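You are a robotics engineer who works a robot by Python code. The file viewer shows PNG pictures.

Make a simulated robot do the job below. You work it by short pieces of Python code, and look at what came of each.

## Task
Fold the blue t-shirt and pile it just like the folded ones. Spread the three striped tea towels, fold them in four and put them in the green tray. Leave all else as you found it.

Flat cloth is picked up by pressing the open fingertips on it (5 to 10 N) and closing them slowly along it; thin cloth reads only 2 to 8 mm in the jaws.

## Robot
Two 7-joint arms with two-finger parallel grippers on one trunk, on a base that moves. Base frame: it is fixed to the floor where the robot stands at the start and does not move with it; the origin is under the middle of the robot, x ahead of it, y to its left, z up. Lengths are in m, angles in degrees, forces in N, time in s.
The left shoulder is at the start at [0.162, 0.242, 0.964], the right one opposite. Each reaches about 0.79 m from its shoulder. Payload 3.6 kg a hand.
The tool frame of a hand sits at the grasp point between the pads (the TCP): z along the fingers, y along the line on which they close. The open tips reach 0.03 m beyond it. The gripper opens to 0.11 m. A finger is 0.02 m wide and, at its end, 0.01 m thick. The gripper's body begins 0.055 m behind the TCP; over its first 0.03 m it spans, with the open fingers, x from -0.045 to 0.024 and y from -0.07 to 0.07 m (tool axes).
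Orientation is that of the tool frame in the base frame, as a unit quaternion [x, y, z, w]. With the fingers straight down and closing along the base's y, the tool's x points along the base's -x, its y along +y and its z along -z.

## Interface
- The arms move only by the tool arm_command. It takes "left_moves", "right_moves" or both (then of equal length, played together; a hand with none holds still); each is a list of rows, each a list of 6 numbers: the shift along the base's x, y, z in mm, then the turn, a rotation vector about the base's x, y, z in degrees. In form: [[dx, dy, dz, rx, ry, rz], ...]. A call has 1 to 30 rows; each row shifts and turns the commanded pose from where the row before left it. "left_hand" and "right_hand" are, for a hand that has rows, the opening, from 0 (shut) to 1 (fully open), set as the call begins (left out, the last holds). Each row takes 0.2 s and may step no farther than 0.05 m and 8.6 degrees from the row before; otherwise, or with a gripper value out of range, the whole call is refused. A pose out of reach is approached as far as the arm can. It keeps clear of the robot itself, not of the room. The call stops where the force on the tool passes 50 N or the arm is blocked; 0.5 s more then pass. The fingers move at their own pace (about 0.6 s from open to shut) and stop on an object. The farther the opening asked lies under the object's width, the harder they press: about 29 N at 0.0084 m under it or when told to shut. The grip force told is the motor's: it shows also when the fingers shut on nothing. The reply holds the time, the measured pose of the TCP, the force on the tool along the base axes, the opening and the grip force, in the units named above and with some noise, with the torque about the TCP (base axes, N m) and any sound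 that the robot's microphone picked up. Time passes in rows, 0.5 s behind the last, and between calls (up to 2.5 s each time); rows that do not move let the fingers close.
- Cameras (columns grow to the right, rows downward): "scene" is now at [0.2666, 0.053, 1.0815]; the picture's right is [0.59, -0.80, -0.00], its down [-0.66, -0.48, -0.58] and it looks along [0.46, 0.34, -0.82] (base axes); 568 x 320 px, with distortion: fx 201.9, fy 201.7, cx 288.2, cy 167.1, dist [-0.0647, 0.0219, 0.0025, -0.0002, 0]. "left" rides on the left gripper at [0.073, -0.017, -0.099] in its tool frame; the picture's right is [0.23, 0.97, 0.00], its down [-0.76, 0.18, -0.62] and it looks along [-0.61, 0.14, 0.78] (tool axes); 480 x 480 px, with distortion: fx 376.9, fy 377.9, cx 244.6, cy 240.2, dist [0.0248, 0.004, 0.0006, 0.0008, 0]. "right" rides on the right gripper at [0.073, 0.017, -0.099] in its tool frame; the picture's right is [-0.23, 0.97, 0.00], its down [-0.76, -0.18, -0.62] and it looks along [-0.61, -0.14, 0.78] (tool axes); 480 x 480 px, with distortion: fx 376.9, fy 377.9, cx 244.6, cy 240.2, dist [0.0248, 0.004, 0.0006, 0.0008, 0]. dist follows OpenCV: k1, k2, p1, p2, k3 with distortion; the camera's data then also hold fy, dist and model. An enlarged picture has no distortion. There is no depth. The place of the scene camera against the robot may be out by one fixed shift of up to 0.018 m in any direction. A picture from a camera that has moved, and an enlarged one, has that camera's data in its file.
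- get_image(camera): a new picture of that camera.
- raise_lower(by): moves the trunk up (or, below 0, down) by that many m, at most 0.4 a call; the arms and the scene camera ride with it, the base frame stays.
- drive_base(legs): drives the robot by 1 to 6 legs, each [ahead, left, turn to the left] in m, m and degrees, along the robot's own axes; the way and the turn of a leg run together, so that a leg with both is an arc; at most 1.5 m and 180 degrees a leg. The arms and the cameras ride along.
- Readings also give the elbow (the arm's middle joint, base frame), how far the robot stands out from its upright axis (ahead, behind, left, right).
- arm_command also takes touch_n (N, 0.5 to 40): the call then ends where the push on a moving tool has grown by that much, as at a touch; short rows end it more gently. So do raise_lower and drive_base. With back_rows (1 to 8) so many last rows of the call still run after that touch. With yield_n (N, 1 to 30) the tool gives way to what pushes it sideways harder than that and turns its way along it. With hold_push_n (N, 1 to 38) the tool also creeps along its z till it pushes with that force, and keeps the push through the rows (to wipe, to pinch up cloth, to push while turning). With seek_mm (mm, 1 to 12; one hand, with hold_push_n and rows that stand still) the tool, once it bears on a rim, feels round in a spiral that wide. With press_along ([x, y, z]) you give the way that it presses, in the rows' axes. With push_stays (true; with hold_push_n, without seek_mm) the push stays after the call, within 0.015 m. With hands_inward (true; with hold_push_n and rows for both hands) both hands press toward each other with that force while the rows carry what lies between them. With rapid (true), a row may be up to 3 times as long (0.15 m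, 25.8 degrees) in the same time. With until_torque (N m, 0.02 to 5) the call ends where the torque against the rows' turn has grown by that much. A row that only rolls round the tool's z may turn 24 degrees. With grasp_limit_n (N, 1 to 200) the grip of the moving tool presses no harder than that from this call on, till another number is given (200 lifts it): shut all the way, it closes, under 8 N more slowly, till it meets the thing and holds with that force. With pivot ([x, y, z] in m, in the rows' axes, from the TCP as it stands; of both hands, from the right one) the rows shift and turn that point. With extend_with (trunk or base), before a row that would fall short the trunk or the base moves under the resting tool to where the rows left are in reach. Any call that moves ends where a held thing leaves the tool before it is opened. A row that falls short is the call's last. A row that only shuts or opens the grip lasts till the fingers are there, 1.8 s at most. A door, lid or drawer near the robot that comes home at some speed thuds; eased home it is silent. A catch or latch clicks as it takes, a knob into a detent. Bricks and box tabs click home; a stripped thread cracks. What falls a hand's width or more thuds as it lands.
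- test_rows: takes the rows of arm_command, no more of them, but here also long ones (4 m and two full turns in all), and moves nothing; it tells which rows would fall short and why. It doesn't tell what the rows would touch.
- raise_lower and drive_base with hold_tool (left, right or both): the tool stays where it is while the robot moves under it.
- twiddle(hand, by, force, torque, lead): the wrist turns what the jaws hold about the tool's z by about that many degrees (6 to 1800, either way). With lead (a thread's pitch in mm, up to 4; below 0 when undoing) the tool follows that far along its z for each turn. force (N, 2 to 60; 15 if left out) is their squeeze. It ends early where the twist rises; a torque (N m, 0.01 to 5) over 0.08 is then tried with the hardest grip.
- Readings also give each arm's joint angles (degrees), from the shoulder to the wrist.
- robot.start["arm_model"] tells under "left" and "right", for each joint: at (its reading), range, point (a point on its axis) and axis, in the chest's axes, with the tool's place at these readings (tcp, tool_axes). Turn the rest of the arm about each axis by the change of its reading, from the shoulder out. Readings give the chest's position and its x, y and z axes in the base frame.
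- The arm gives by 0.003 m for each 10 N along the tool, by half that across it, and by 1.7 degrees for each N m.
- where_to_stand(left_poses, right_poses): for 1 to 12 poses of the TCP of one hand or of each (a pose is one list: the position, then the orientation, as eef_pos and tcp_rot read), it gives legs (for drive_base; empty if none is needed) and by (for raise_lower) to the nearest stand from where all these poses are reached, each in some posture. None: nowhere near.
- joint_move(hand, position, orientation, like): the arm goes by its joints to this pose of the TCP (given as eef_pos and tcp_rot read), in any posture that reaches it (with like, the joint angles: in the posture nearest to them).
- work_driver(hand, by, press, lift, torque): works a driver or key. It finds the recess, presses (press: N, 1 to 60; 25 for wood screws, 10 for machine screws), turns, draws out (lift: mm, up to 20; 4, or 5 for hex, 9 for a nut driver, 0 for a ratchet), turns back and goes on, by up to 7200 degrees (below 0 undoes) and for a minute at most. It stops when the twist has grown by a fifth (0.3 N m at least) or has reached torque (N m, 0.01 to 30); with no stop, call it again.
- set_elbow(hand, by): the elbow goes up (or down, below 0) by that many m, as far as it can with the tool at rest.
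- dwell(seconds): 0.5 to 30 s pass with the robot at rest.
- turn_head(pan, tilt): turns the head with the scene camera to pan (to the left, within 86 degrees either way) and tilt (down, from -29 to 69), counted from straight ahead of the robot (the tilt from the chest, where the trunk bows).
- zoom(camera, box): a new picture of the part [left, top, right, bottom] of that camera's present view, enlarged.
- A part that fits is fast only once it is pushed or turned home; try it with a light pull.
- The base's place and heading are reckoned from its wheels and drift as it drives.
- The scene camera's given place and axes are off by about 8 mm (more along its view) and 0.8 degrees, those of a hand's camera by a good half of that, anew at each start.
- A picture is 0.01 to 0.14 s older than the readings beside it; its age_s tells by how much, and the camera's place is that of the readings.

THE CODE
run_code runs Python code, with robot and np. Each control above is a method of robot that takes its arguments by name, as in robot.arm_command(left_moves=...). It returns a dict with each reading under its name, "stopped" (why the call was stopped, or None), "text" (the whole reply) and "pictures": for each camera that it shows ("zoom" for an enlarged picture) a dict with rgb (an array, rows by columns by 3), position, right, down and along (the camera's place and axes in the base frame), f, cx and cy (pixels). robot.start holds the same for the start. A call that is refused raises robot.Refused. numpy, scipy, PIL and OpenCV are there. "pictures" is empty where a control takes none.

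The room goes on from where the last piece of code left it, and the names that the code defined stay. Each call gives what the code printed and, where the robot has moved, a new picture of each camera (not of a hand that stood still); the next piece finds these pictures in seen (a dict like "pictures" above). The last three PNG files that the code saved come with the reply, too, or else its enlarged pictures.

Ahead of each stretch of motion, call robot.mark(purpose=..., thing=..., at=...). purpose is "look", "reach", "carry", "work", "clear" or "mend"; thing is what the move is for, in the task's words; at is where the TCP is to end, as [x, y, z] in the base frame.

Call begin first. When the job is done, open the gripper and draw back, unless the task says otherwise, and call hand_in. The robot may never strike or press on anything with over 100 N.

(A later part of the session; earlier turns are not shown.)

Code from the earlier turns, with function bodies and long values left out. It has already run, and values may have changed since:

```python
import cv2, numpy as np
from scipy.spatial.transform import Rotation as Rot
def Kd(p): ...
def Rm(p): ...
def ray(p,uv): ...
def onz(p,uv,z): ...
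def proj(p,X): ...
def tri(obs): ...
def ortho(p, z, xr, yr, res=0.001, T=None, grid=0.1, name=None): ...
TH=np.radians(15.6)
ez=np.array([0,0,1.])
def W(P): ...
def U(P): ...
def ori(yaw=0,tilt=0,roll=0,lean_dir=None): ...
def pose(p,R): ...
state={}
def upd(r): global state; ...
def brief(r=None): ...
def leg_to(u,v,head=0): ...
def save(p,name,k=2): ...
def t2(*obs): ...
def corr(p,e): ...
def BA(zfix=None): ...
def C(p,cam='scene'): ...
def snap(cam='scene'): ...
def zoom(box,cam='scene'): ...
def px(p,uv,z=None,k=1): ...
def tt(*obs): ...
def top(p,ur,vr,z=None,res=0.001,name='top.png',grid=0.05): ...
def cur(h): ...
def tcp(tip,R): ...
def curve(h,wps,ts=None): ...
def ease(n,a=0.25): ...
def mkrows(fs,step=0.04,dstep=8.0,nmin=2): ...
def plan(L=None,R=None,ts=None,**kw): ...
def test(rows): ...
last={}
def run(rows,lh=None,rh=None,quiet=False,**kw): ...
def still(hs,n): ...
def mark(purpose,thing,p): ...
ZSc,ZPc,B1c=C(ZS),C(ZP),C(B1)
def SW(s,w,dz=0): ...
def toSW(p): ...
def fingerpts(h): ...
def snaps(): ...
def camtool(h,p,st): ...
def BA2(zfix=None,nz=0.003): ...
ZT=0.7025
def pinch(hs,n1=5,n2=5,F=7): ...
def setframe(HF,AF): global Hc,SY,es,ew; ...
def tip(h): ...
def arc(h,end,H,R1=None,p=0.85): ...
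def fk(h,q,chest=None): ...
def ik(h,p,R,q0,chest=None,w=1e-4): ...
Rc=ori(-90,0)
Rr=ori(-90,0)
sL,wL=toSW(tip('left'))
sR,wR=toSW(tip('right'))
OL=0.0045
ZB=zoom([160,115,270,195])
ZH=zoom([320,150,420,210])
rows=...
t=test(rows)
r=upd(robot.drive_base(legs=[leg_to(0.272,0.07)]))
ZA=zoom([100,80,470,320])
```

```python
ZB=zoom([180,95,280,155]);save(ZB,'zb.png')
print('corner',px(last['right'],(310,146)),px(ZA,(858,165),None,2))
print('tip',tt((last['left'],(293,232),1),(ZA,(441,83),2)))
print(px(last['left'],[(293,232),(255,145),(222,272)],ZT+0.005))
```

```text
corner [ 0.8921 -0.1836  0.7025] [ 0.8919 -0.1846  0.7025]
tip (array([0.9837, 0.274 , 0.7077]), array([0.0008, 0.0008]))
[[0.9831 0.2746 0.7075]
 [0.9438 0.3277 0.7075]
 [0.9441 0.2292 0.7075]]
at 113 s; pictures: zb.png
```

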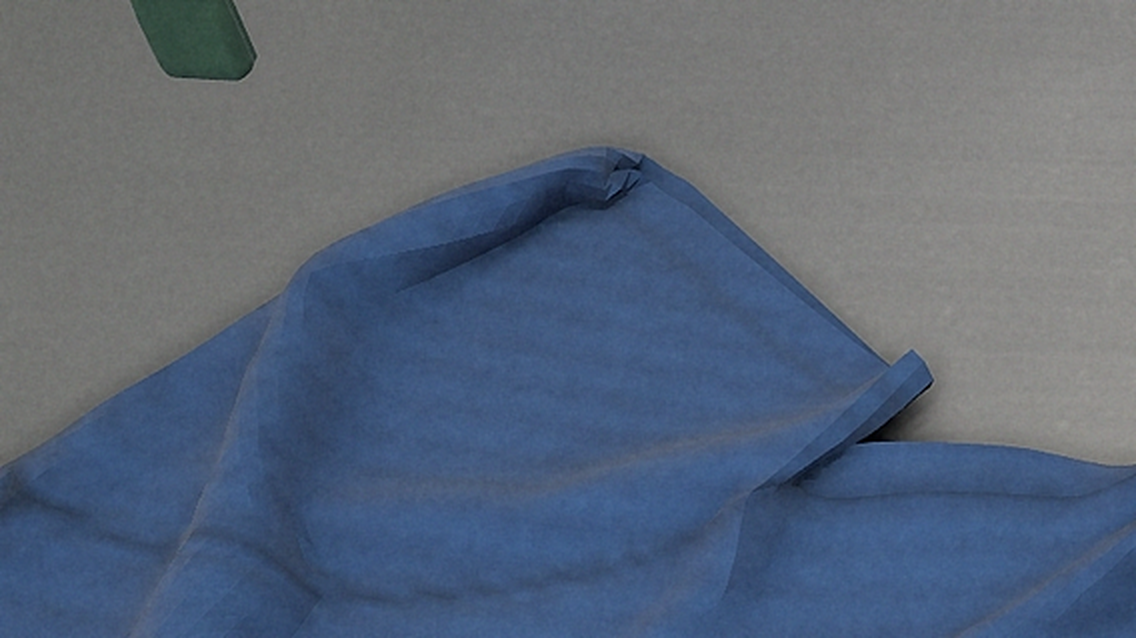

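```python
gL=np.array([0.967,0.283,ZT+OL]);gR=np.array([0.873,-0.171,ZT])
rows=plan(L=[(gL+np.array([-0.005,0.015,0.075]),Rc),(gL+0.034*ez,Rc)],R=[(gR+0.06*ez,Rr),(gR+0.034*ez,Rr)],step=0.025);t=test(rows)
if 'short' not in t:
    mark('reach','blue t-shirt',gL+0.03*ez)
    run(rows,lh=0.034/0.11,rh=0.03/0.11,quiet=True)
    mark('work','blue t-shirt',gL+0.03*ez)
    pinch(['left','right'],5,4)
```

```text
6 rows: every row is in reach
["left joints allow a turn about the tool's z of: [150.0, -210.0]", "right joints allow a turn about the tool's z of: [260.0, -100.0]"]
["left joints allow a turn about the tool's z of: [140.0, -210.0]", "right joints allow a turn about the tool's z of: [260.0, -100.0]"]
push [([-0.5, 0.3, 7.6], 0.7341), ([-0.2, -0.7, 7.8], 0.7322)]
["left joints allow a turn about the tool's z of: [140.0, -210.0]", "right joints allow a turn about the tool's z of: [260.0, -100.0]"]
t 117.8 stopped=None
 l tcp [0.9666 0.283  0.7343] tip [0.9666 0.2829 0.7043] z [ 0. -0. -1.] y [1. 0. 0.] F [-0.5  0.5  5.4] gap 0.0031 gf 29.4
    q [102.2, 21.9, -88.9, 52.6, 116.3, -100.7, -28.2] elbow [0.706 0.404 0.958]
 r tcp [ 0.8731 -0.1705  0.7325] tip [ 0.8731 -0.1705  0.7025] z [-0. -0. -1.] y [ 1. -0. -0.] F [-0.6 -0.4  7.7] gap 0.0018 gf 29.4
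    q [111.6, 41.7, -106.1, 89.2, -115.1, 89.1, -68.6] elbow [ 0.664 -0.355  0.998]
 base uv [0.2638 0.0684] head 0.2 trunk [-0.121, 0.642] chest [0.391 0.072 1.008]
at 118 s; pictures: scene, right, left
```

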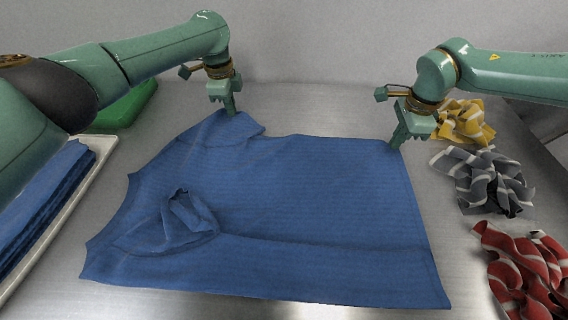

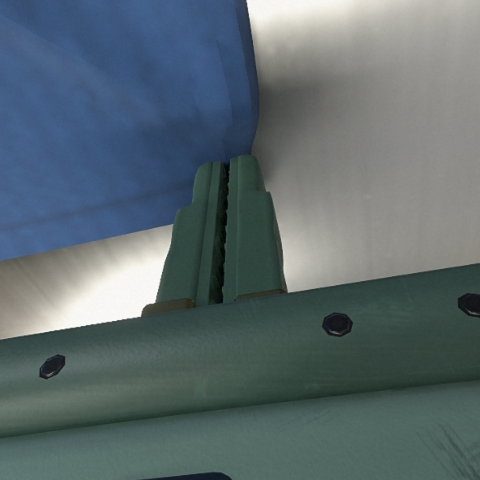

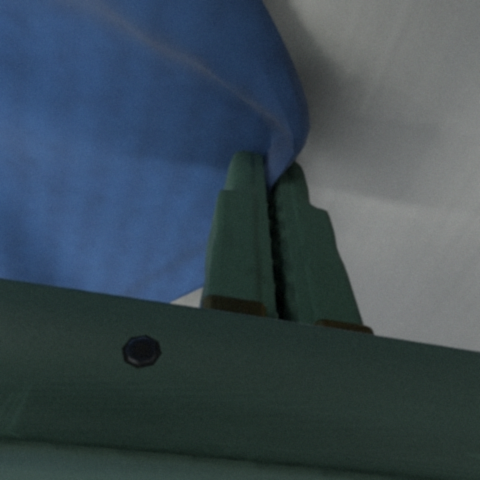

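```python
rows=plan(L=[((0.972,0.292,0.75),Rc),((1.0,0.345,0.755),Rc)],R=[((0.873,-0.171,0.743),Rr),((0.880,-0.172,0.745),Rr)],step=0.015);t=test(rows)
if 'short' not in t:
    mark('work','blue t-shirt',(1.0,0.345,0.755))
    run(rows)
ZA=zoom([70,80,470,320]);_=top(ZA,(0.45,1.15),(-0.3,0.6),name='top.png');save(ZA,'za.png')
```

```text
8 rows: every row is in reach
["left joints allow a turn about the tool's z of: [130.0, -220.0]", "right joints allow a turn about the tool's z of: [270.0, -100.0]"]
t 119.7 stopped=None
 l tcp [0.9996 0.3447 0.7519] tip [0.9994 0.3448 0.7219] z [-0.01  0.   -1.  ] y [ 1.   -0.   -0.01] F [-0.1 -0.8  0. ] gap 0.0031 gf 28.9
    q [103.6, 17.3, -84.9, 30.7, 116.6, -104.0, -44.4] elbow [0.714 0.38  0.967]
 r tcp [ 0.8802 -0.1722  0.7425] tip [ 0.8803 -0.1723  0.7125] z [ 0. -0. -1.] y [1. 0. 0.] F [-0.1  0.3 -0.4] gap 0.0018 gf 28.7
    q [112.8, 41.5, -106.0, 88.1, -114.5, 90.0, -70.4] elbow [ 0.665 -0.354  1.003]
 base uv [0.2638 0.0684] head 0.2 trunk [-0.121, 0.642] chest [0.393 0.072 1.008]
at 120 s; pictures: scene, right, left, top.png, za.png
```

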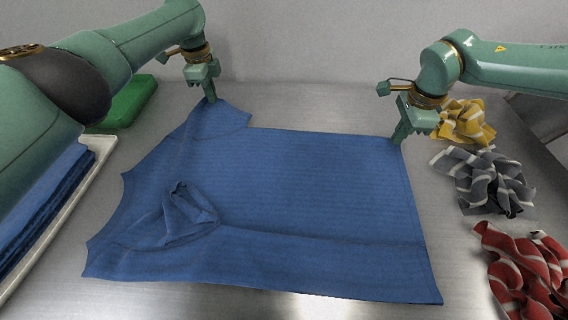

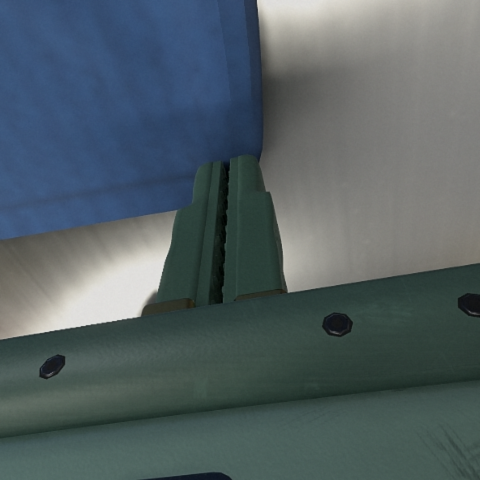

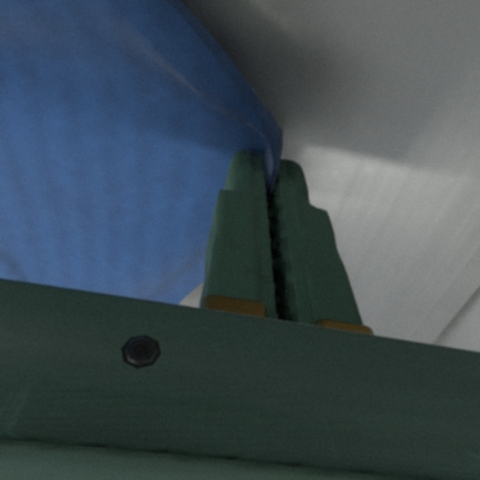

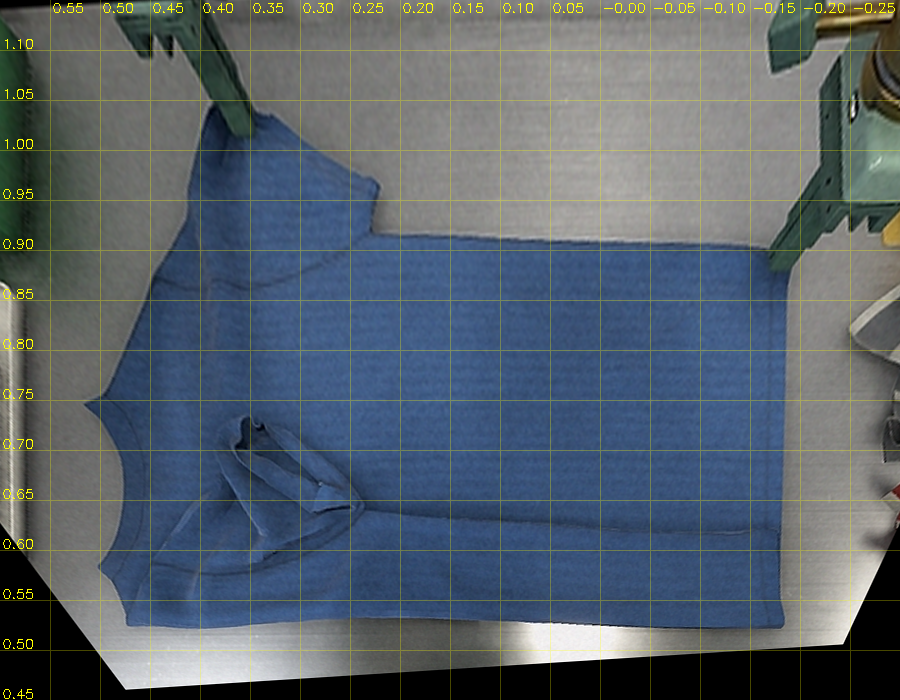

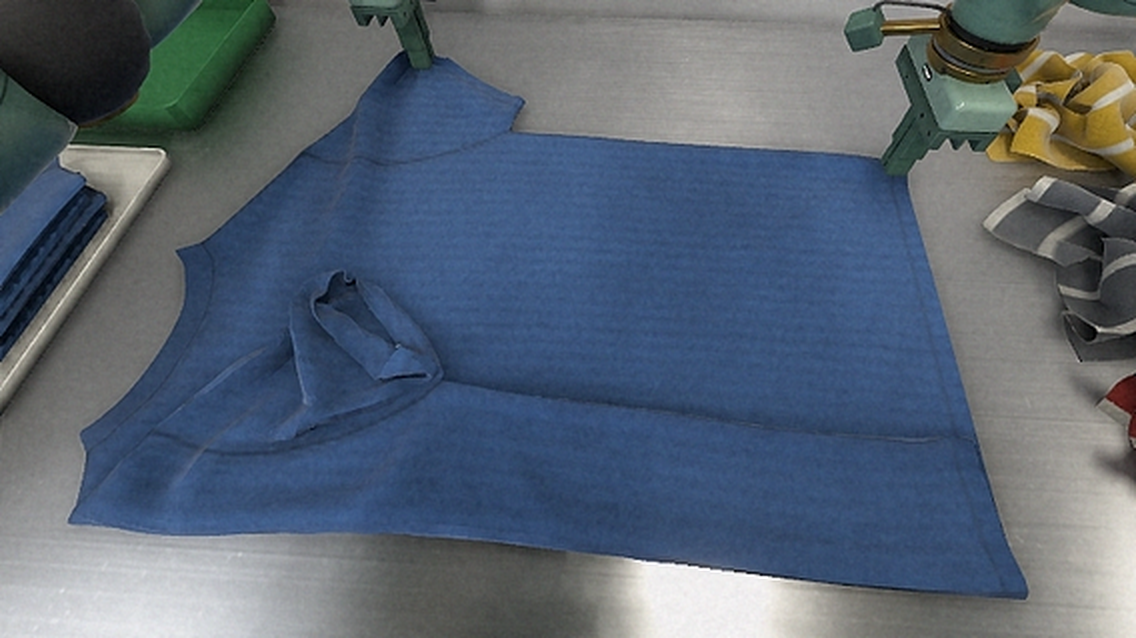

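```python
def P3(u,v,h,o=0): return np.array([u,v,ZT+0.03+o+h])
rows=plan(L=[(P3(0.972,0.347,0.085,OL),Rc),(P3(0.895,0.348,0.145,OL),Rc)],R=[(P3(0.868,-0.171,0.036),Rr),(P3(0.848,-0.170,0.052),Rr)],step=0.03);t=test(rows)
if 'short' not in t:
    mark('work','blue t-shirt',P3(0.625,0.348,0.035,OL))
    run(rows,quiet=True)
    r=upd(robot.drive_base(legs=[[-0.085,0,0]]));brief()
    rows=plan(L=[(P3(0.73,0.348,0.135,OL),Rc),(P3(0.66,0.348,0.085,OL),Rc),(P3(0.628,0.348,0.04,OL),Rc)],R=[(P3(0.745,-0.169,0.038),Rr),(P3(0.731,-0.169,0.018),Rr)],step=0.03)
    t=test(rows)
    if 'short' not in t: run(rows)
    ZA=zoom([90,70,460,310]);_=top(ZA,(0.45,1.05),(-0.3,0.6),name='top.png');save(ZA,'za.png')
```

```text
8 rows: every row is in reach
["left joints allow a turn about the tool's z of: [190.0, -210.0]", "right joints allow a turn about the tool's z of: [260.0, -110.0]"]
t 123.2 stopped=None
 l tcp [0.814  0.347  0.8803] tip [0.8141 0.347  0.8503] z [ 0. -0. -1.] y [ 1. -0.  0.] F [ 0.5 -0.1 -0.1] gap 0.0031 gf 29.0
    q [118.6, 43.0, -89.4, 82.2, 135.2, -119.1, -10.5] elbow [0.572 0.505 1.035]
 r tcp [ 0.7652 -0.1714  0.7825] tip [ 0.7651 -0.1714  0.7525] z [-0. -0. -1.] y [ 1. -0. -0.] F [ 0.   0.4 -0.6] gap 0.0018 gf 30.0
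    q [118.4, 46.2, -105.5, 98.6, -114.8, 95.2, -67.0] elbow [ 0.565 -0.376  1.025]
 base uv [0.1835 0.069 ] head 0.1 trunk [-0.12, 0.643] chest [0.311 0.071 1.007]
10 rows: every row is in reach
["left joints allow a turn about the tool's z of: [180.0, -170.0]", "right joints allow a turn about the tool's z of: [260.0, -110.0]"]
t 125.5 stopped=None
 l tcp [0.6266 0.3478 0.7784] tip [0.6267 0.348  0.7484] z [ 0.    0.01 -1.  ] y [ 1. -0.  0.] F [ 0.3 -0.1  0. ] gap 0.0031 gf 28.8
    q [107.6, 67.6, -93.5, 131.2, 117.4, -104.2, 6.3] elbow [0.471 0.591 0.991]
 r tcp [ 0.7305 -0.1693  0.7512] tip [ 0.7305 -0.1693  0.7212] z [ 0.  0. -1.] y [ 1. -0.  0.] F [ 0.2  0.3 -0.3] gap 0.0018 gf 29.1
    q [114.7, 49.6, -106.2, 106.8, -118.3, 91.5, -59.9] elbow [ 0.553 -0.389  1.009]
 base uv [0.1835 0.0689] head 0.1 trunk [-0.12, 0.643] chest [0.31  0.071 1.007]
at 126 s; pictures: scene, right, left, top.png, za.png
```

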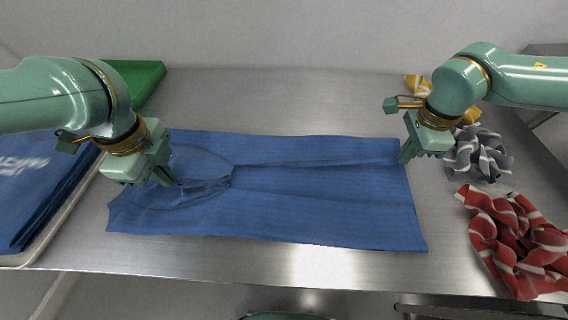

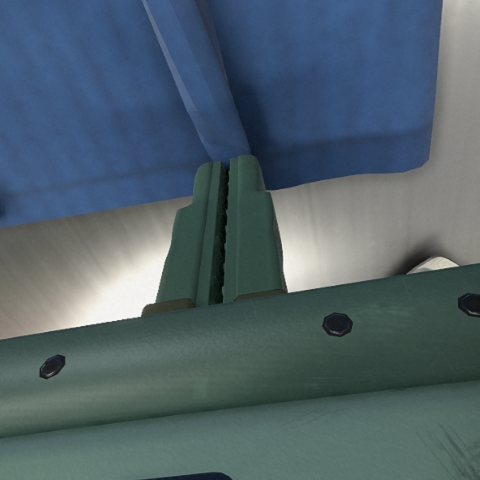

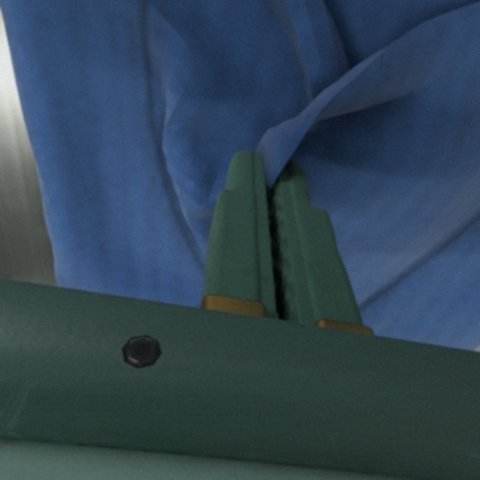

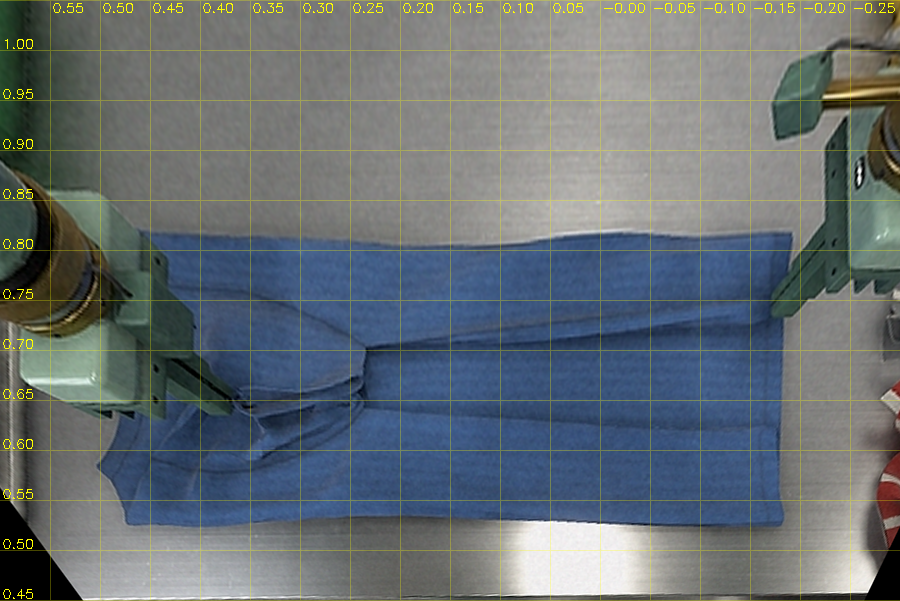

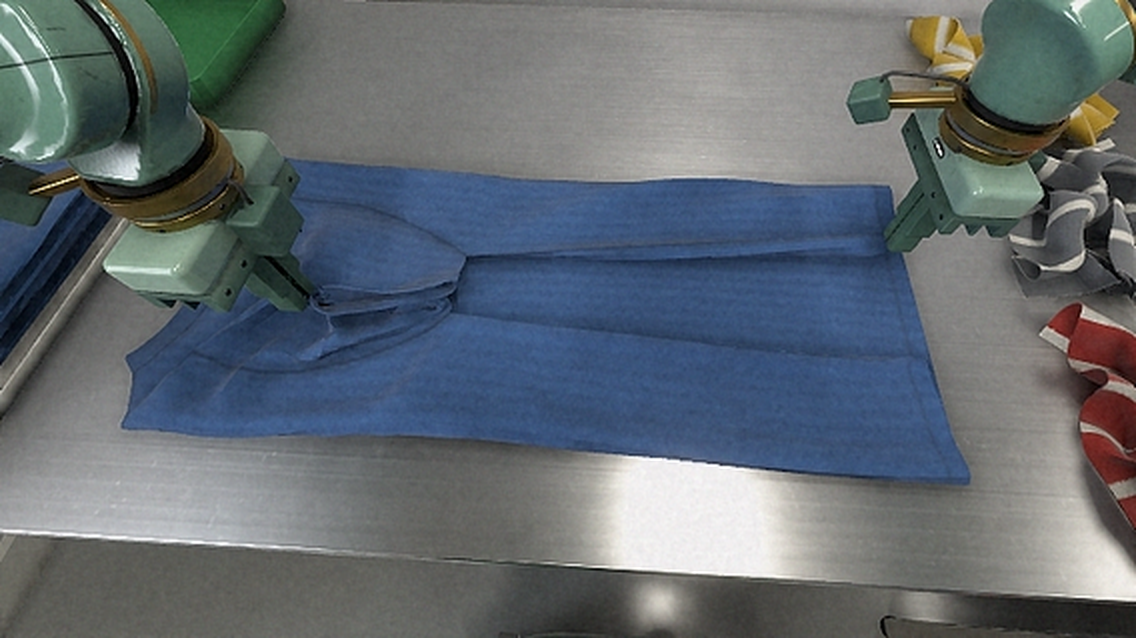

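```python
mark('work','blue t-shirt',P3(0.612,0.348,0.034,OL))
run(plan(L=[(P3(0.612,0.348,0.034,OL),Rc)],R=[(P3(0.721,-0.169,0.015),Rr)],step=0.01),quiet=True)
mark('clear','blue t-shirt',P3(0.60,0.348,0.11,OL))
run(still(['left','right'],1),lh=0.25,rh=0.28,quiet=True)
rows=plan(L=[(P3(0.59,0.348,0.03,OL),Rc),(P3(0.582,0.348,0.055,OL),Rc),(P3(0.60,0.345,0.11,OL),Rc)],
          R=[(P3(0.71,-0.169,0.0125),Rr),(P3(0.678,-0.169,0.014),Rr),(P3(0.655,-0.169,0.07),Rr)],step=0.018)
t=test(rows)
if 'short' not in t: run(rows)
ZA=zoom([90,70,460,310]);_=top(ZA,(0.45,1.05),(-0.3,0.6),z=ZT+0.006,name='top.png');save(ZA,'za.png')
```

```text
["left joints allow a turn about the tool's z of: [180.0, -170.0]", "right joints allow a turn about the tool's z of: [260.0, -120.0]"]
["left joints allow a turn about the tool's z of: [180.0, -170.0]", "right joints allow a turn about the tool's z of: [260.0, -120.0]"]
9 rows: every row is in reach
["left joints allow a turn about the tool's z of: [220.0, -170.0]", "right joints allow a turn about the tool's z of: [260.0, -120.0]"]
t 129.9 stopped=None
 l tcp [0.5996 0.3455 0.8469] tip [0.5999 0.3455 0.8169] z [ 0.01  0.   -1.  ] y [ 1.   -0.    0.01] F [-0.1 -0.3  0. ] gap 0.0273 gf 0.0
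    q [117.9, 70.4, -89.5, 137.1, 134.1, -113.9, 14.2] elbow [0.456 0.597 1.017]
 r tcp [ 0.6553 -0.1689  0.802 ] tip [ 0.6553 -0.1689  0.772 ] z [-0.  0. -1.] y [ 1. -0. -0.] F [ 0.1  0.3 -0.4] gap 0.0309 gf 0.0
    q [121.2, 58.4, -104.0, 125.8, -118.8, 99.5, -53.5] elbow [ 0.516 -0.42   1.028]
 base uv [0.1835 0.0689] head 0.1 trunk [-0.12, 0.643] chest [0.31  0.071 1.007]
at 130 s; pictures: scene, right, left, top.png, za.png
```

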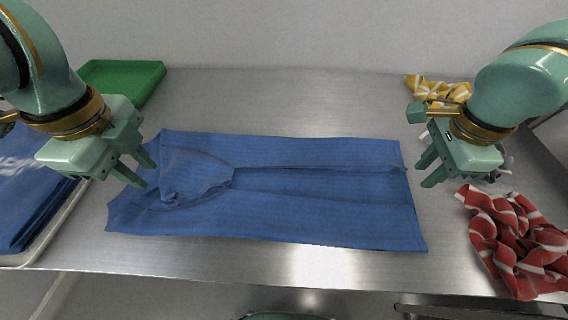

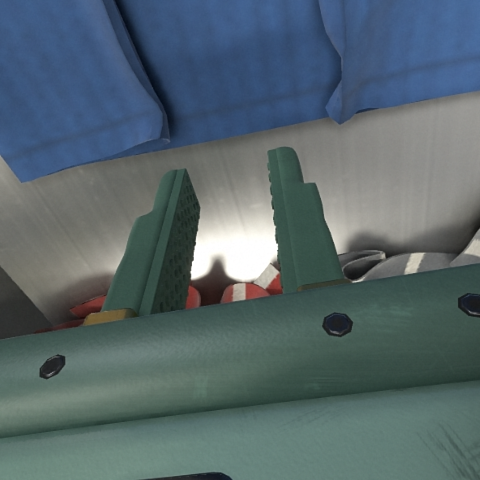

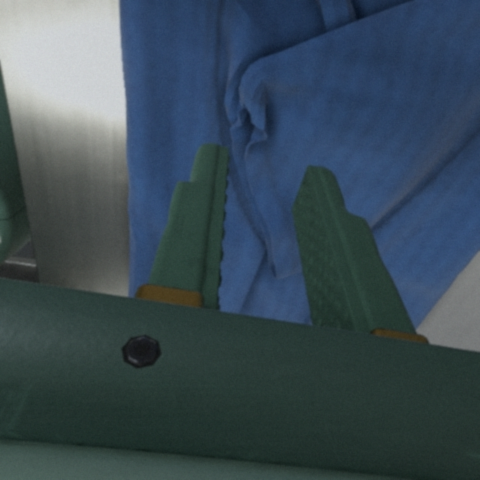

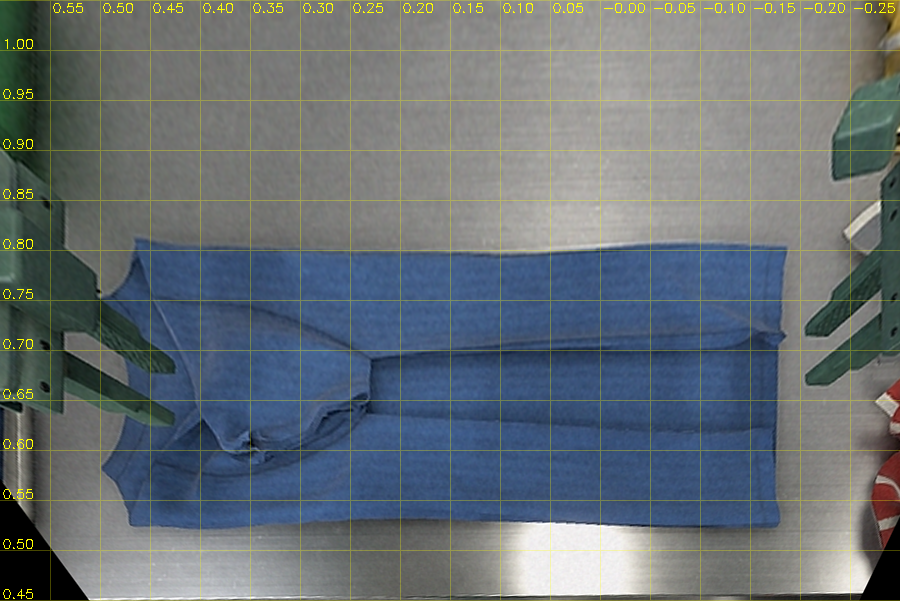

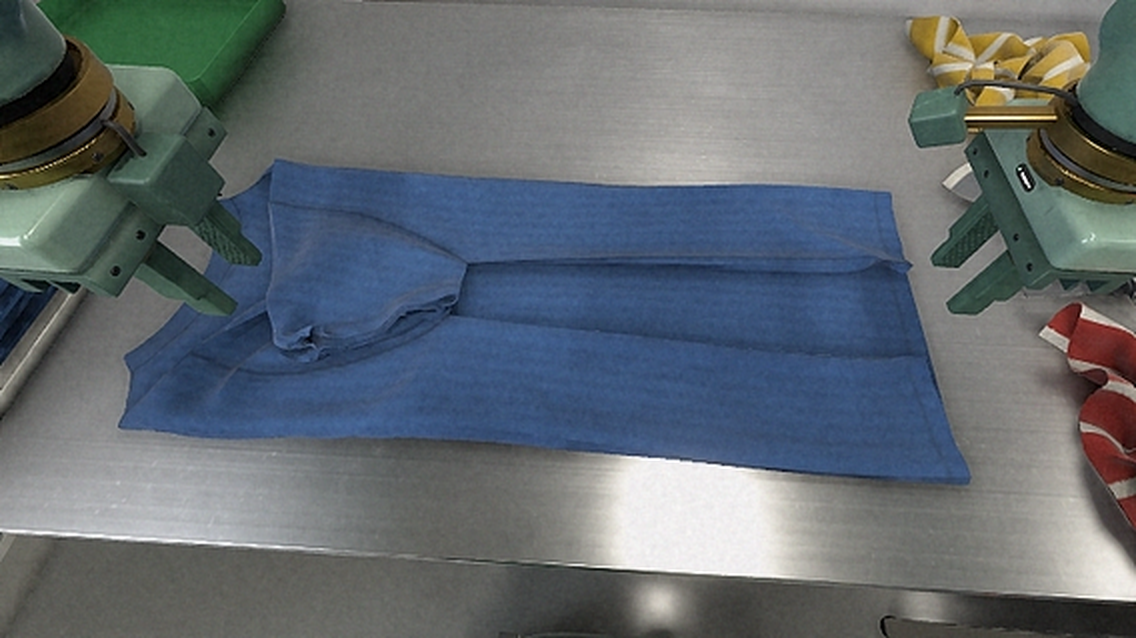

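```python
def chest_at(u,v,head):
    b=state['robot x, y, heading'];R0_=Rot.from_euler('z',b[2],degrees=True).as_matrix();R1_=Rot.from_euler('z',np.degrees(TH)+head,degrees=True).as_matrix()
    cp=np.array(state['chest position']);ca=np.array(state['chest axes']).T
    return W([u,v,0])+R1_@R0_.T@(cp-np.array([b[0],b[1],0])),R1_@R0_.T@ca
R180=ori(-180,0)
def chk(stand,L,R):
    ch=chest_at(*stand)
    for h,ps in(('left',L),('right',R)):
        q=state[h+'_joint angles']
        for p,Rr_ in ps:
            q,e=ik(h,np.array(p,float),Rr_,q,ch);print(stand,h[0],np.round(p,2),q.round(0),'err %.4f'%e,'elbow',fk(h,q,ch)[2][3].round(2))
chk((0.18,0.03,-18),[((0.75,0.0,0.8),ori(-140)),((0.752,-0.16,0.735),R180),((0.752,-0.03,0.92),R180),((0.752,0.06,0.76),R180),((0.767,0.1,0.74),R180),((0.767,0.1,1.12),R180)],
    [((0.6,-0.16,0.78),ori(-140)),((0.578,-0.16,0.735),R180),((0.578,-0.03,0.92),R180),((0.578,0.06,0.76),R180),((0.56,0.1,0.74),R180),((0.56,0.1,1.12),R180)])
print('left wall',U(onz(B1c,np.array([(250,510),(300,440),(325,412)])/2,0)))
```

```text
(0.18, 0.03, -18) l [0.75 0.   0.8 ] [ 105.   35.  -85.  103.  124. -113.  -17.] err 0.0000 elbow [0.7  0.28 0.98]
(0.18, 0.03, -18) l [ 0.75 -0.16  0.74] [  97.    5.  -83.   69.  111. -110.  -63.] err 0.0000 elbow [0.68 0.12 0.93]
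(0.18, 0.03, -18) l [ 0.75 -0.03  0.92] [ 122.   29.  -86.   95.  143. -123.  -53.] err 0.0000 elbow [0.7  0.25 1.06]
(0.18, 0.03, -18) l [0.75 0.06 0.76] [ 100.   46.  -86.  109.  117. -108.  -65.] err 0.0000 elbow [0.68 0.34 0.96]
(0.18, 0.03, -18) l [0.77 0.1  0.74] [  96.   52.  -85.  108.  113. -105.  -72.] err 0.0000 elbow [0.66 0.37 0.95]
(0.18, 0.03, -18) l [0.77 0.1  1.12] [ 159.   41. -108.   89.  164. -125.  -73.] err 0.0503 elbow [0.61 0.34 1.18]
(0.18, 0.03, -18) r [ 0.6  -0.16  0.78] [ 108.   24.  -94.  116. -127.  105.    1.] err 0.0000 elbow [ 0.5  -0.43  0.99]
(0.18, 0.03, -18) r [ 0.58 -0.16  0.74] [  97.   25.  -91.  120. -140.  110.   41.] err 0.0000 elbow [ 0.48 -0.43  0.93]
(0.18, 0.03, -18) r [ 0.58 -0.03  0.92] [ 118.   -0.  -76.  105. -125.  127.   44.] err 0.0000 elbow [ 0.55 -0.31  1.05]
(0.18, 0.03, -18) r [0.58 0.06 0.76] [  99.  -15.  -91.   94. -138.  113.   53.] err 0.0000 elbow [ 0.55 -0.23  0.94]
(0.18, 0.03, -18) r [0.56 0.1  0.74] [  96.  -22.  -93.   88. -140.  112.   56.] err 0.0000 elbow [ 0.54 -0.19  0.93]
(0.18, 0.03, -18) r [0.56 0.1  1.12] [166. -23. -87.  55. -82. 127.  22.] err 0.0000 elbow [ 0.44 -0.15  1.23]
left wall [[0.2131 1.2225 0.    ]
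 [0.4671 1.2106 0.    ]
 [0.5883 1.1863 0.    ]]
at 130 s; pictures: none, as the robot has not moved
```

```python
mark('reach','blue t-shirt',(0.578,-0.16,0.78))
r=upd(robot.drive_base(legs=[leg_to(0.16,0.02,-18)],hold_tool='right'));brief()
rows=plan(L=[((0.75,0.0,0.83),ori(-145)),((0.755,-0.158,0.785),R180)],R=[((0.61,-0.165,0.80),ori(-140)),((0.575,-0.158,0.785),R180)]);t=test(rows)
```

```text
t 133.0 stopped=None
 l tcp [0.6427 0.1548 0.8467] tip [0.643  0.1547 0.8167] z [ 0.01 -0.   -1.  ] y [ 0.95 -0.31  0.01] F [-0.2 -0.3  0. ] gap 0.0273 gf 0.1
    q [117.9, 70.4, -89.5, 137.1, 134.1, -113.9, 14.2] elbow [0.586 0.439 1.017]
 r tcp [ 0.6563 -0.1676  0.8023] tip [ 0.6564 -0.1676  0.7723] z [ 0. -0. -1.] y [ 1.   -0.01  0.  ] F [ 0.2  0.3 -0.6] gap 0.0309 gf 0.0
    q [117.2, 17.1, -99.3, 97.9, -114.9, 98.3, -57.6] elbow [ 0.495 -0.406  1.031]
 base uv [0.1637 0.0231] head -17.9 trunk [-0.121, 0.643] chest [ 0.282 -0.016  1.007]
14 rows: every row is in reach
at 133 s; pictures: scene, left
```

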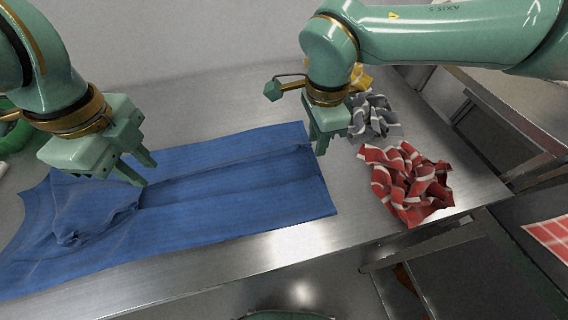

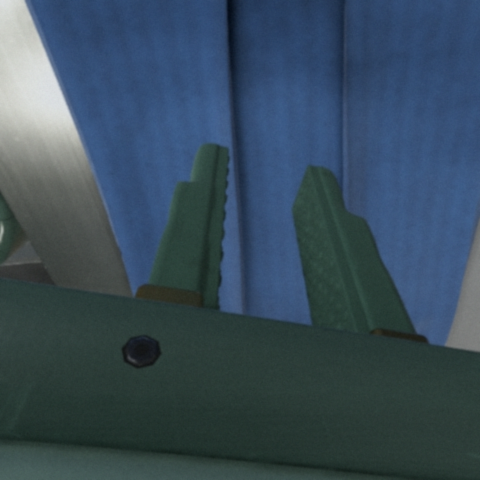

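```python
run(rows,lh=0.04/0.11,rh=0.04/0.11)
snaps()
```

```text
["left joints allow a turn about the tool's z of: [130.0, -270.0]", "right joints allow a turn about the tool's z of: [150.0, -220.0]"]
t 136.4 stopped=None
 l tcp [ 0.7547 -0.1576  0.785 ] tip [ 0.7547 -0.1576  0.755 ] z [-0.  0. -1.] y [ 0. -1. -0.] F [-0.2 -0.   0.3] gap 0.0403 gf 0.0
    q [100.2, 6.1, -77.7, 68.4, 116.6, -118.8, -61.2] elbow [0.669 0.119 0.95 ]
 r tcp [ 0.5742 -0.1581  0.7855] tip [ 0.5743 -0.158   0.7555] z [ 0.  0. -1.] y [ 0. -1. -0.] F [ 0.2  0.2 -0.4] gap 0.0398 gf 0.1
    q [105.9, 22.8, -90.0, 117.6, -130.2, 109.7, 41.5] elbow [ 0.479 -0.433  0.976]
 base uv [0.1638 0.0232] head -17.9 trunk [-0.121, 0.643] chest [ 0.282 -0.016  1.007]
at 136 s; pictures: scene, right, left
```

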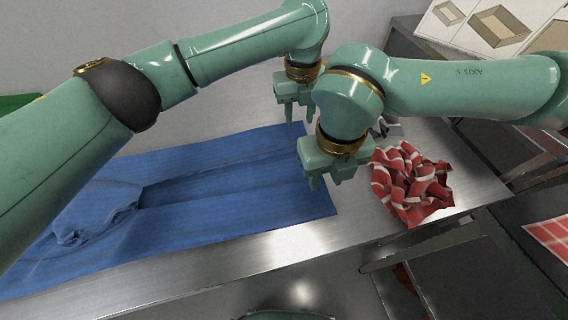

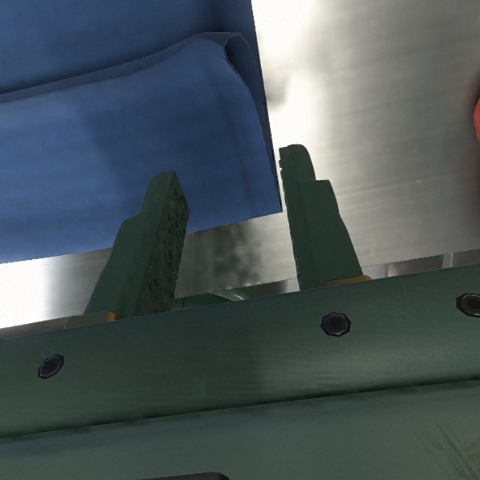

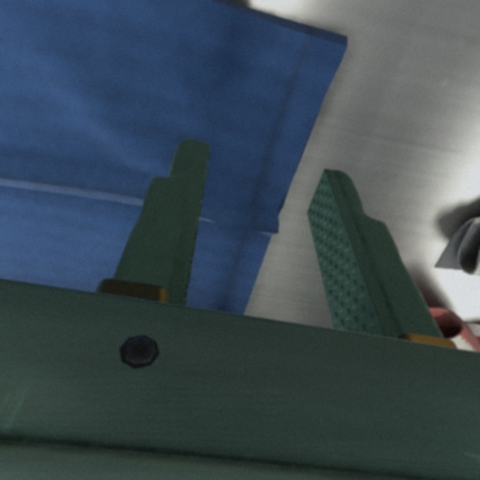

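```python
eR=px(last['right'],[(268,120),(258,105),(281,212),(232,33)],ZT+0.004);eL=px(last['left'],[(310,130),(346,40),(279,230)],ZT+0.004);print(eR,eL)
gR=np.array([0.577,eR[0,1]+0.008+0.02,ZT+0.002]);gL=np.array([0.755,eL[0,1]+0.007+0.02,ZT+0.004])
rows=plan(L=[(gL+0.036*ez,R180)],R=[(gR+0.036*ez,R180)],step=0.02)
mark('reach','blue t-shirt',gR+0.03*ez);run(rows,quiet=True)
mark('work','blue t-shirt',gR+0.03*ez)
_=pinch(['left','right'],5,4)
```

```text
[[ 0.5759 -0.1754  0.7065]
 [ 0.5841 -0.1721  0.7065]
 [ 0.5213 -0.1727  0.7065]
 [ 0.6159 -0.1674  0.7065]] [[ 0.759  -0.1814  0.7065]
 [ 0.7974 -0.1832  0.7065]
 [ 0.7006 -0.1834  0.7065]]
["left joints allow a turn about the tool's z of: [110.0, -270.0]", "right joints allow a turn about the tool's z of: [150.0, -230.0]"]
["left joints allow a turn about the tool's z of: [110.0, -270.0]", "right joints allow a turn about the tool's z of: [150.0, -230.0]"]
push [([0.9, 0.5, 5.8], 0.7361), ([-0.3, -0.2, 6.7], 0.7348)]
["left joints allow a turn about the tool's z of: [110.0, -270.0]", "right joints allow a turn about the tool's z of: [150.0, -230.0]"]
t 140.6 stopped=None
 l tcp [ 0.7548 -0.1546  0.7368] tip [ 0.755  -0.1547  0.7068] z [ 0.01 -0.   -1.  ] y [-0. -1.  0.] F [0.2 0.7 5.7] gap 0.0078 gf 23.5
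    q [94.6, 6.3, -77.8, 67.8, 108.5, -113.7, -65.5] elbow [0.663 0.121 0.92 ]
 r tcp [ 0.5772 -0.1469  0.7346] tip [ 0.5774 -0.147   0.7046] z [ 0. -0. -1.] y [-0. -1.  0.] F [-0.1  1.7  6.5] gap 0.0031 gf 28.8
    q [99.7, 20.3, -93.3, 114.3, -136.2, 106.6, 42.9] elbow [ 0.483 -0.42   0.942]
 base uv [0.1637 0.0231] head -17.9 trunk [-0.121, 0.643] chest [ 0.281 -0.016  1.007]
at 141 s; pictures: scene, right, left
```

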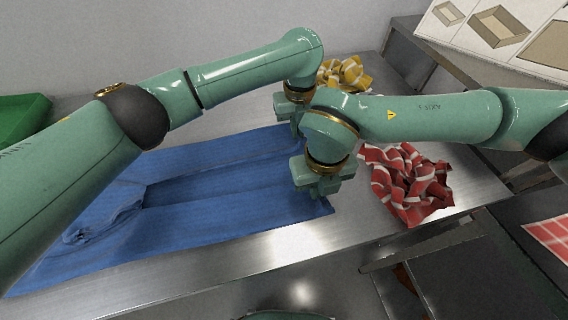

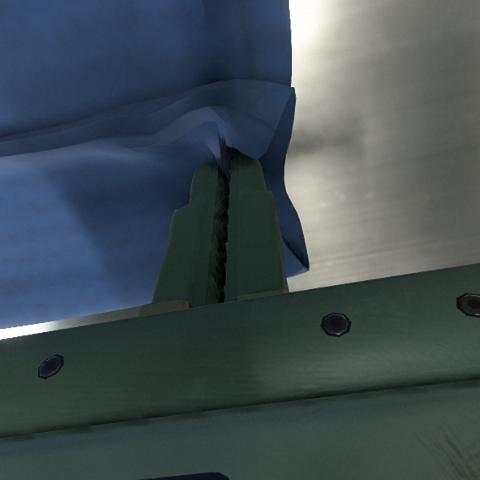

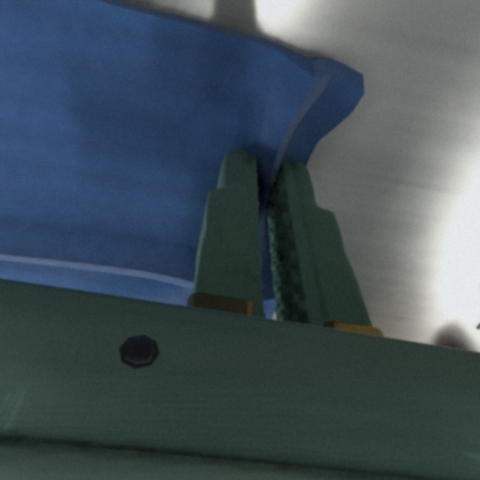

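```python
pl,_=cur('left');pr,_=cur('right')
run(plan(L=[(pl+np.array([0,0.004,0.035]),R180)],R=[(pr+np.array([0,0.004,0.035]),R180)],step=0.015))
ZB=zoom([270,140,370,230]);save(ZB,'zb.png')
```

```text
["left joints allow a turn about the tool's z of: [120.0, -270.0]", "right joints allow a turn about the tool's z of: [150.0, -230.0]"]
t 141.7 stopped=None
 l tcp [ 0.7553 -0.1509  0.7689] tip [ 0.7553 -0.1508  0.7389] z [-0.  0. -1.] y [-0. -1. -0.] F [-0.5 -0.4  0. ] gap 0.0070 gf 22.5
    q [98.3, 7.2, -77.7, 69.6, 114.5, -117.8, -62.2] elbow [0.669 0.125 0.94 ]
 r tcp [ 0.5773 -0.1429  0.7668] tip [ 0.5771 -0.143   0.7368] z [-0.01 -0.   -1.  ] y [ 0. -1.  0.] F [ 0.3  0.3 -0.2] gap 0.0031 gf 28.9
    q [103.3, 19.6, -90.8, 115.0, -132.6, 109.7, 42.0] elbow [ 0.488 -0.418  0.962]
 base uv [0.1637 0.0231] head -17.9 trunk [-0.121, 0.643] chest [ 0.282 -0.016  1.007]
at 142 s; pictures: scene, right, left, zb.png
```

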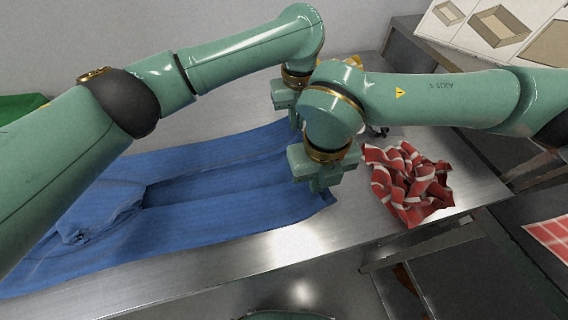

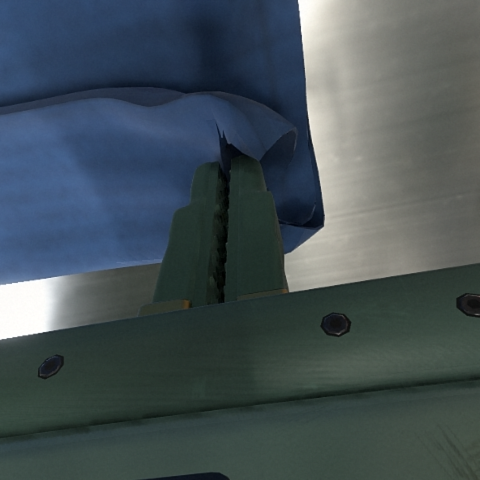

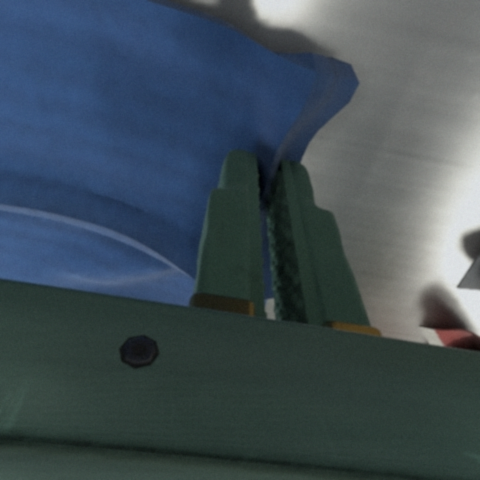

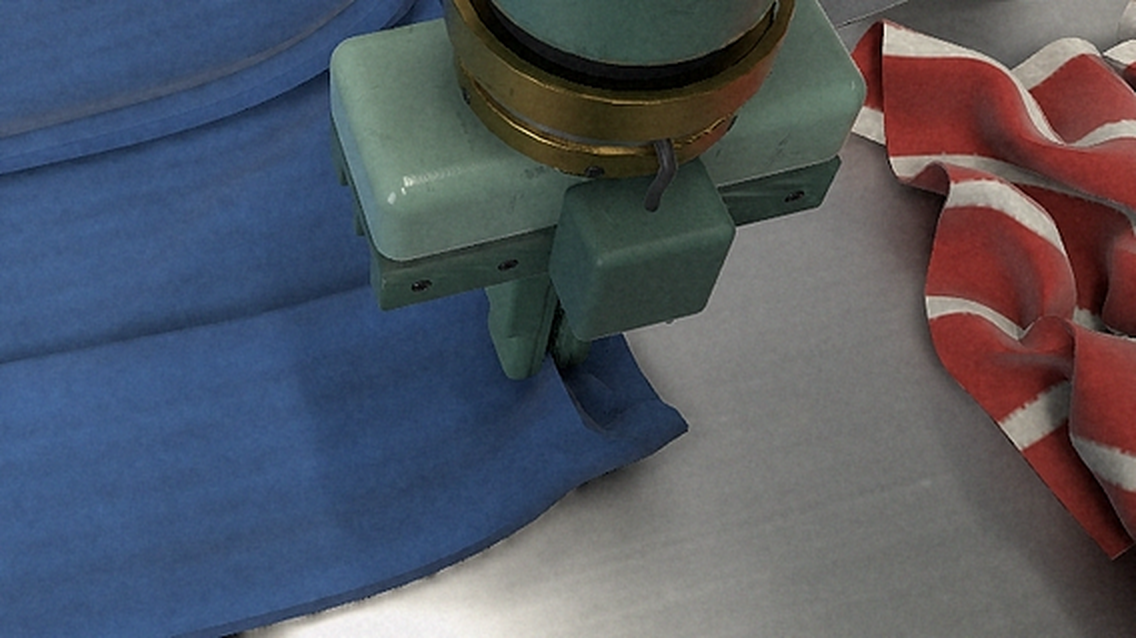

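```python
snaps();e=px(last['right'],[(303,90),(310,140),(322,200)],ZT+0.003);print(e)
ve=np.interp(0.573,e[::-1,0],e[::-1,1]);print(ve)
mark('mend','blue t-shirt',(0.573,ve+0.033,0.735))
run(plan(R=[((0.574,-0.146,0.747),R180)],step=0.012),quiet=True)
R3=ori(-180,0,-3)   # outer finger slightly lower
print(U(R3.apply([0,1,0])))
run(plan(R=[((0.573,ve+0.007+0.026,0.744),R3)],step=0.004),rh=0.052/0.11)
snaps()
```

```text
[[ 0.5948 -0.1775  0.7055]
 [ 0.5723 -0.1779  0.7055]
 [ 0.5388 -0.1802  0.7055]]
-0.177847048276047
["right joints allow a turn about the tool's z of: [150.0, -230.0]"]
[ 0.     -0.9986 -0.0523]
["right joints allow a turn about the tool's z of: [150.0, -230.0]"]
t 146.1 stopped=None
 l tcp [ 0.755  -0.1507  0.7686] tip [ 0.7549 -0.1506  0.7386] z [-0.  0. -1.] y [-0. -1. -0.] F [-0.2  0.2  0. ] gap 0.0062 gf 27.8
    q [98.2, 7.2, -77.7, 69.6, 114.5, -117.8, -62.2] elbow [0.669 0.124 0.939]
 r tcp [ 0.5726 -0.1445  0.744 ] tip [ 0.5726 -0.1428  0.7141] z [-0.    0.06 -1.  ] y [ 0.   -1.   -0.06] F [0.2 0.1 0. ] gap 0.0520 gf 0.0
    q [99.0, 22.2, -90.8, 116.3, -134.3, 105.2, 42.9] elbow [ 0.477 -0.428  0.94 ]
 base uv [0.1638 0.0232] head -17.9 trunk [-0.121, 0.643] chest [ 0.282 -0.016  1.007]
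at 146 s; pictures: scene, right
```

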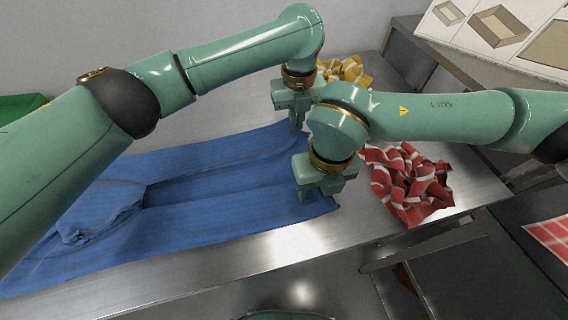

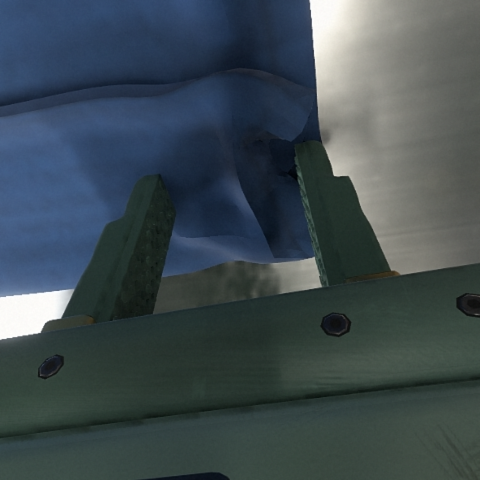

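```python
pr,_=cur('right')
run(plan(R=[(pr+np.array([0,-0.002,-0.007]),R3)],step=0.004),quiet=True)
_=pinch(['right'],5,5,F=9)
```

```text
["right joints allow a turn about the tool's z of: [150.0, -230.0]"]
["right joints allow a turn about the tool's z of: [150.0, -230.0]"]
push [([0.1, -0.1, 9.3], 0.7345)]
["right joints allow a turn about the tool's z of: [150.0, -230.0]"]
t 151.5 stopped=None
 l tcp [ 0.7547 -0.151   0.7691] tip [ 0.7546 -0.1509  0.7391] z [-0.  0. -1.] y [-0. -1. -0.] F [-0.2 -0.1  0.2] gap 0.0060 gf 26.7
    q [98.2, 7.2, -77.7, 69.6, 114.5, -117.8, -62.2] elbow [0.669 0.124 0.939]
 r tcp [ 0.5733 -0.1461  0.7339] tip [ 0.5735 -0.1446  0.7039] z [ 0.    0.05 -1.  ] y [ 0.   -1.   -0.05] F [ 0.7  1.  11.1] gap 0.0078 gf 23.7
    q [98.2, 22.2, -91.9, 115.9, -135.6, 104.3, 43.1] elbow [ 0.475 -0.428  0.935]
 base uv [0.1637 0.0231] head -17.9 trunk [-0.121, 0.643] chest [ 0.281 -0.016  1.007]
at 152 s; pictures: scene, right
```

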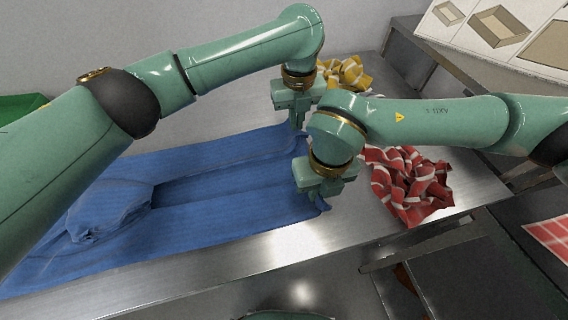

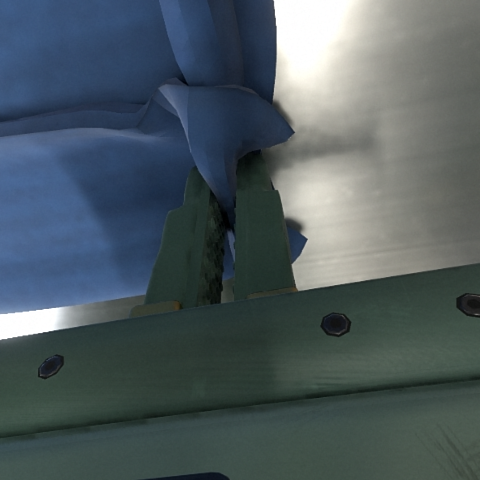

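```python
mark('work','blue t-shirt',(0.573,0.40,0.77))
upd(robot.turn_head(pan=35,tilt=57))
S=snap();_=top(S,(0.4,1.0),(-0.3,0.95),z=ZT+0.006,name='top.png')
```

```text
at 153 s; pictures: scene, top.png
```

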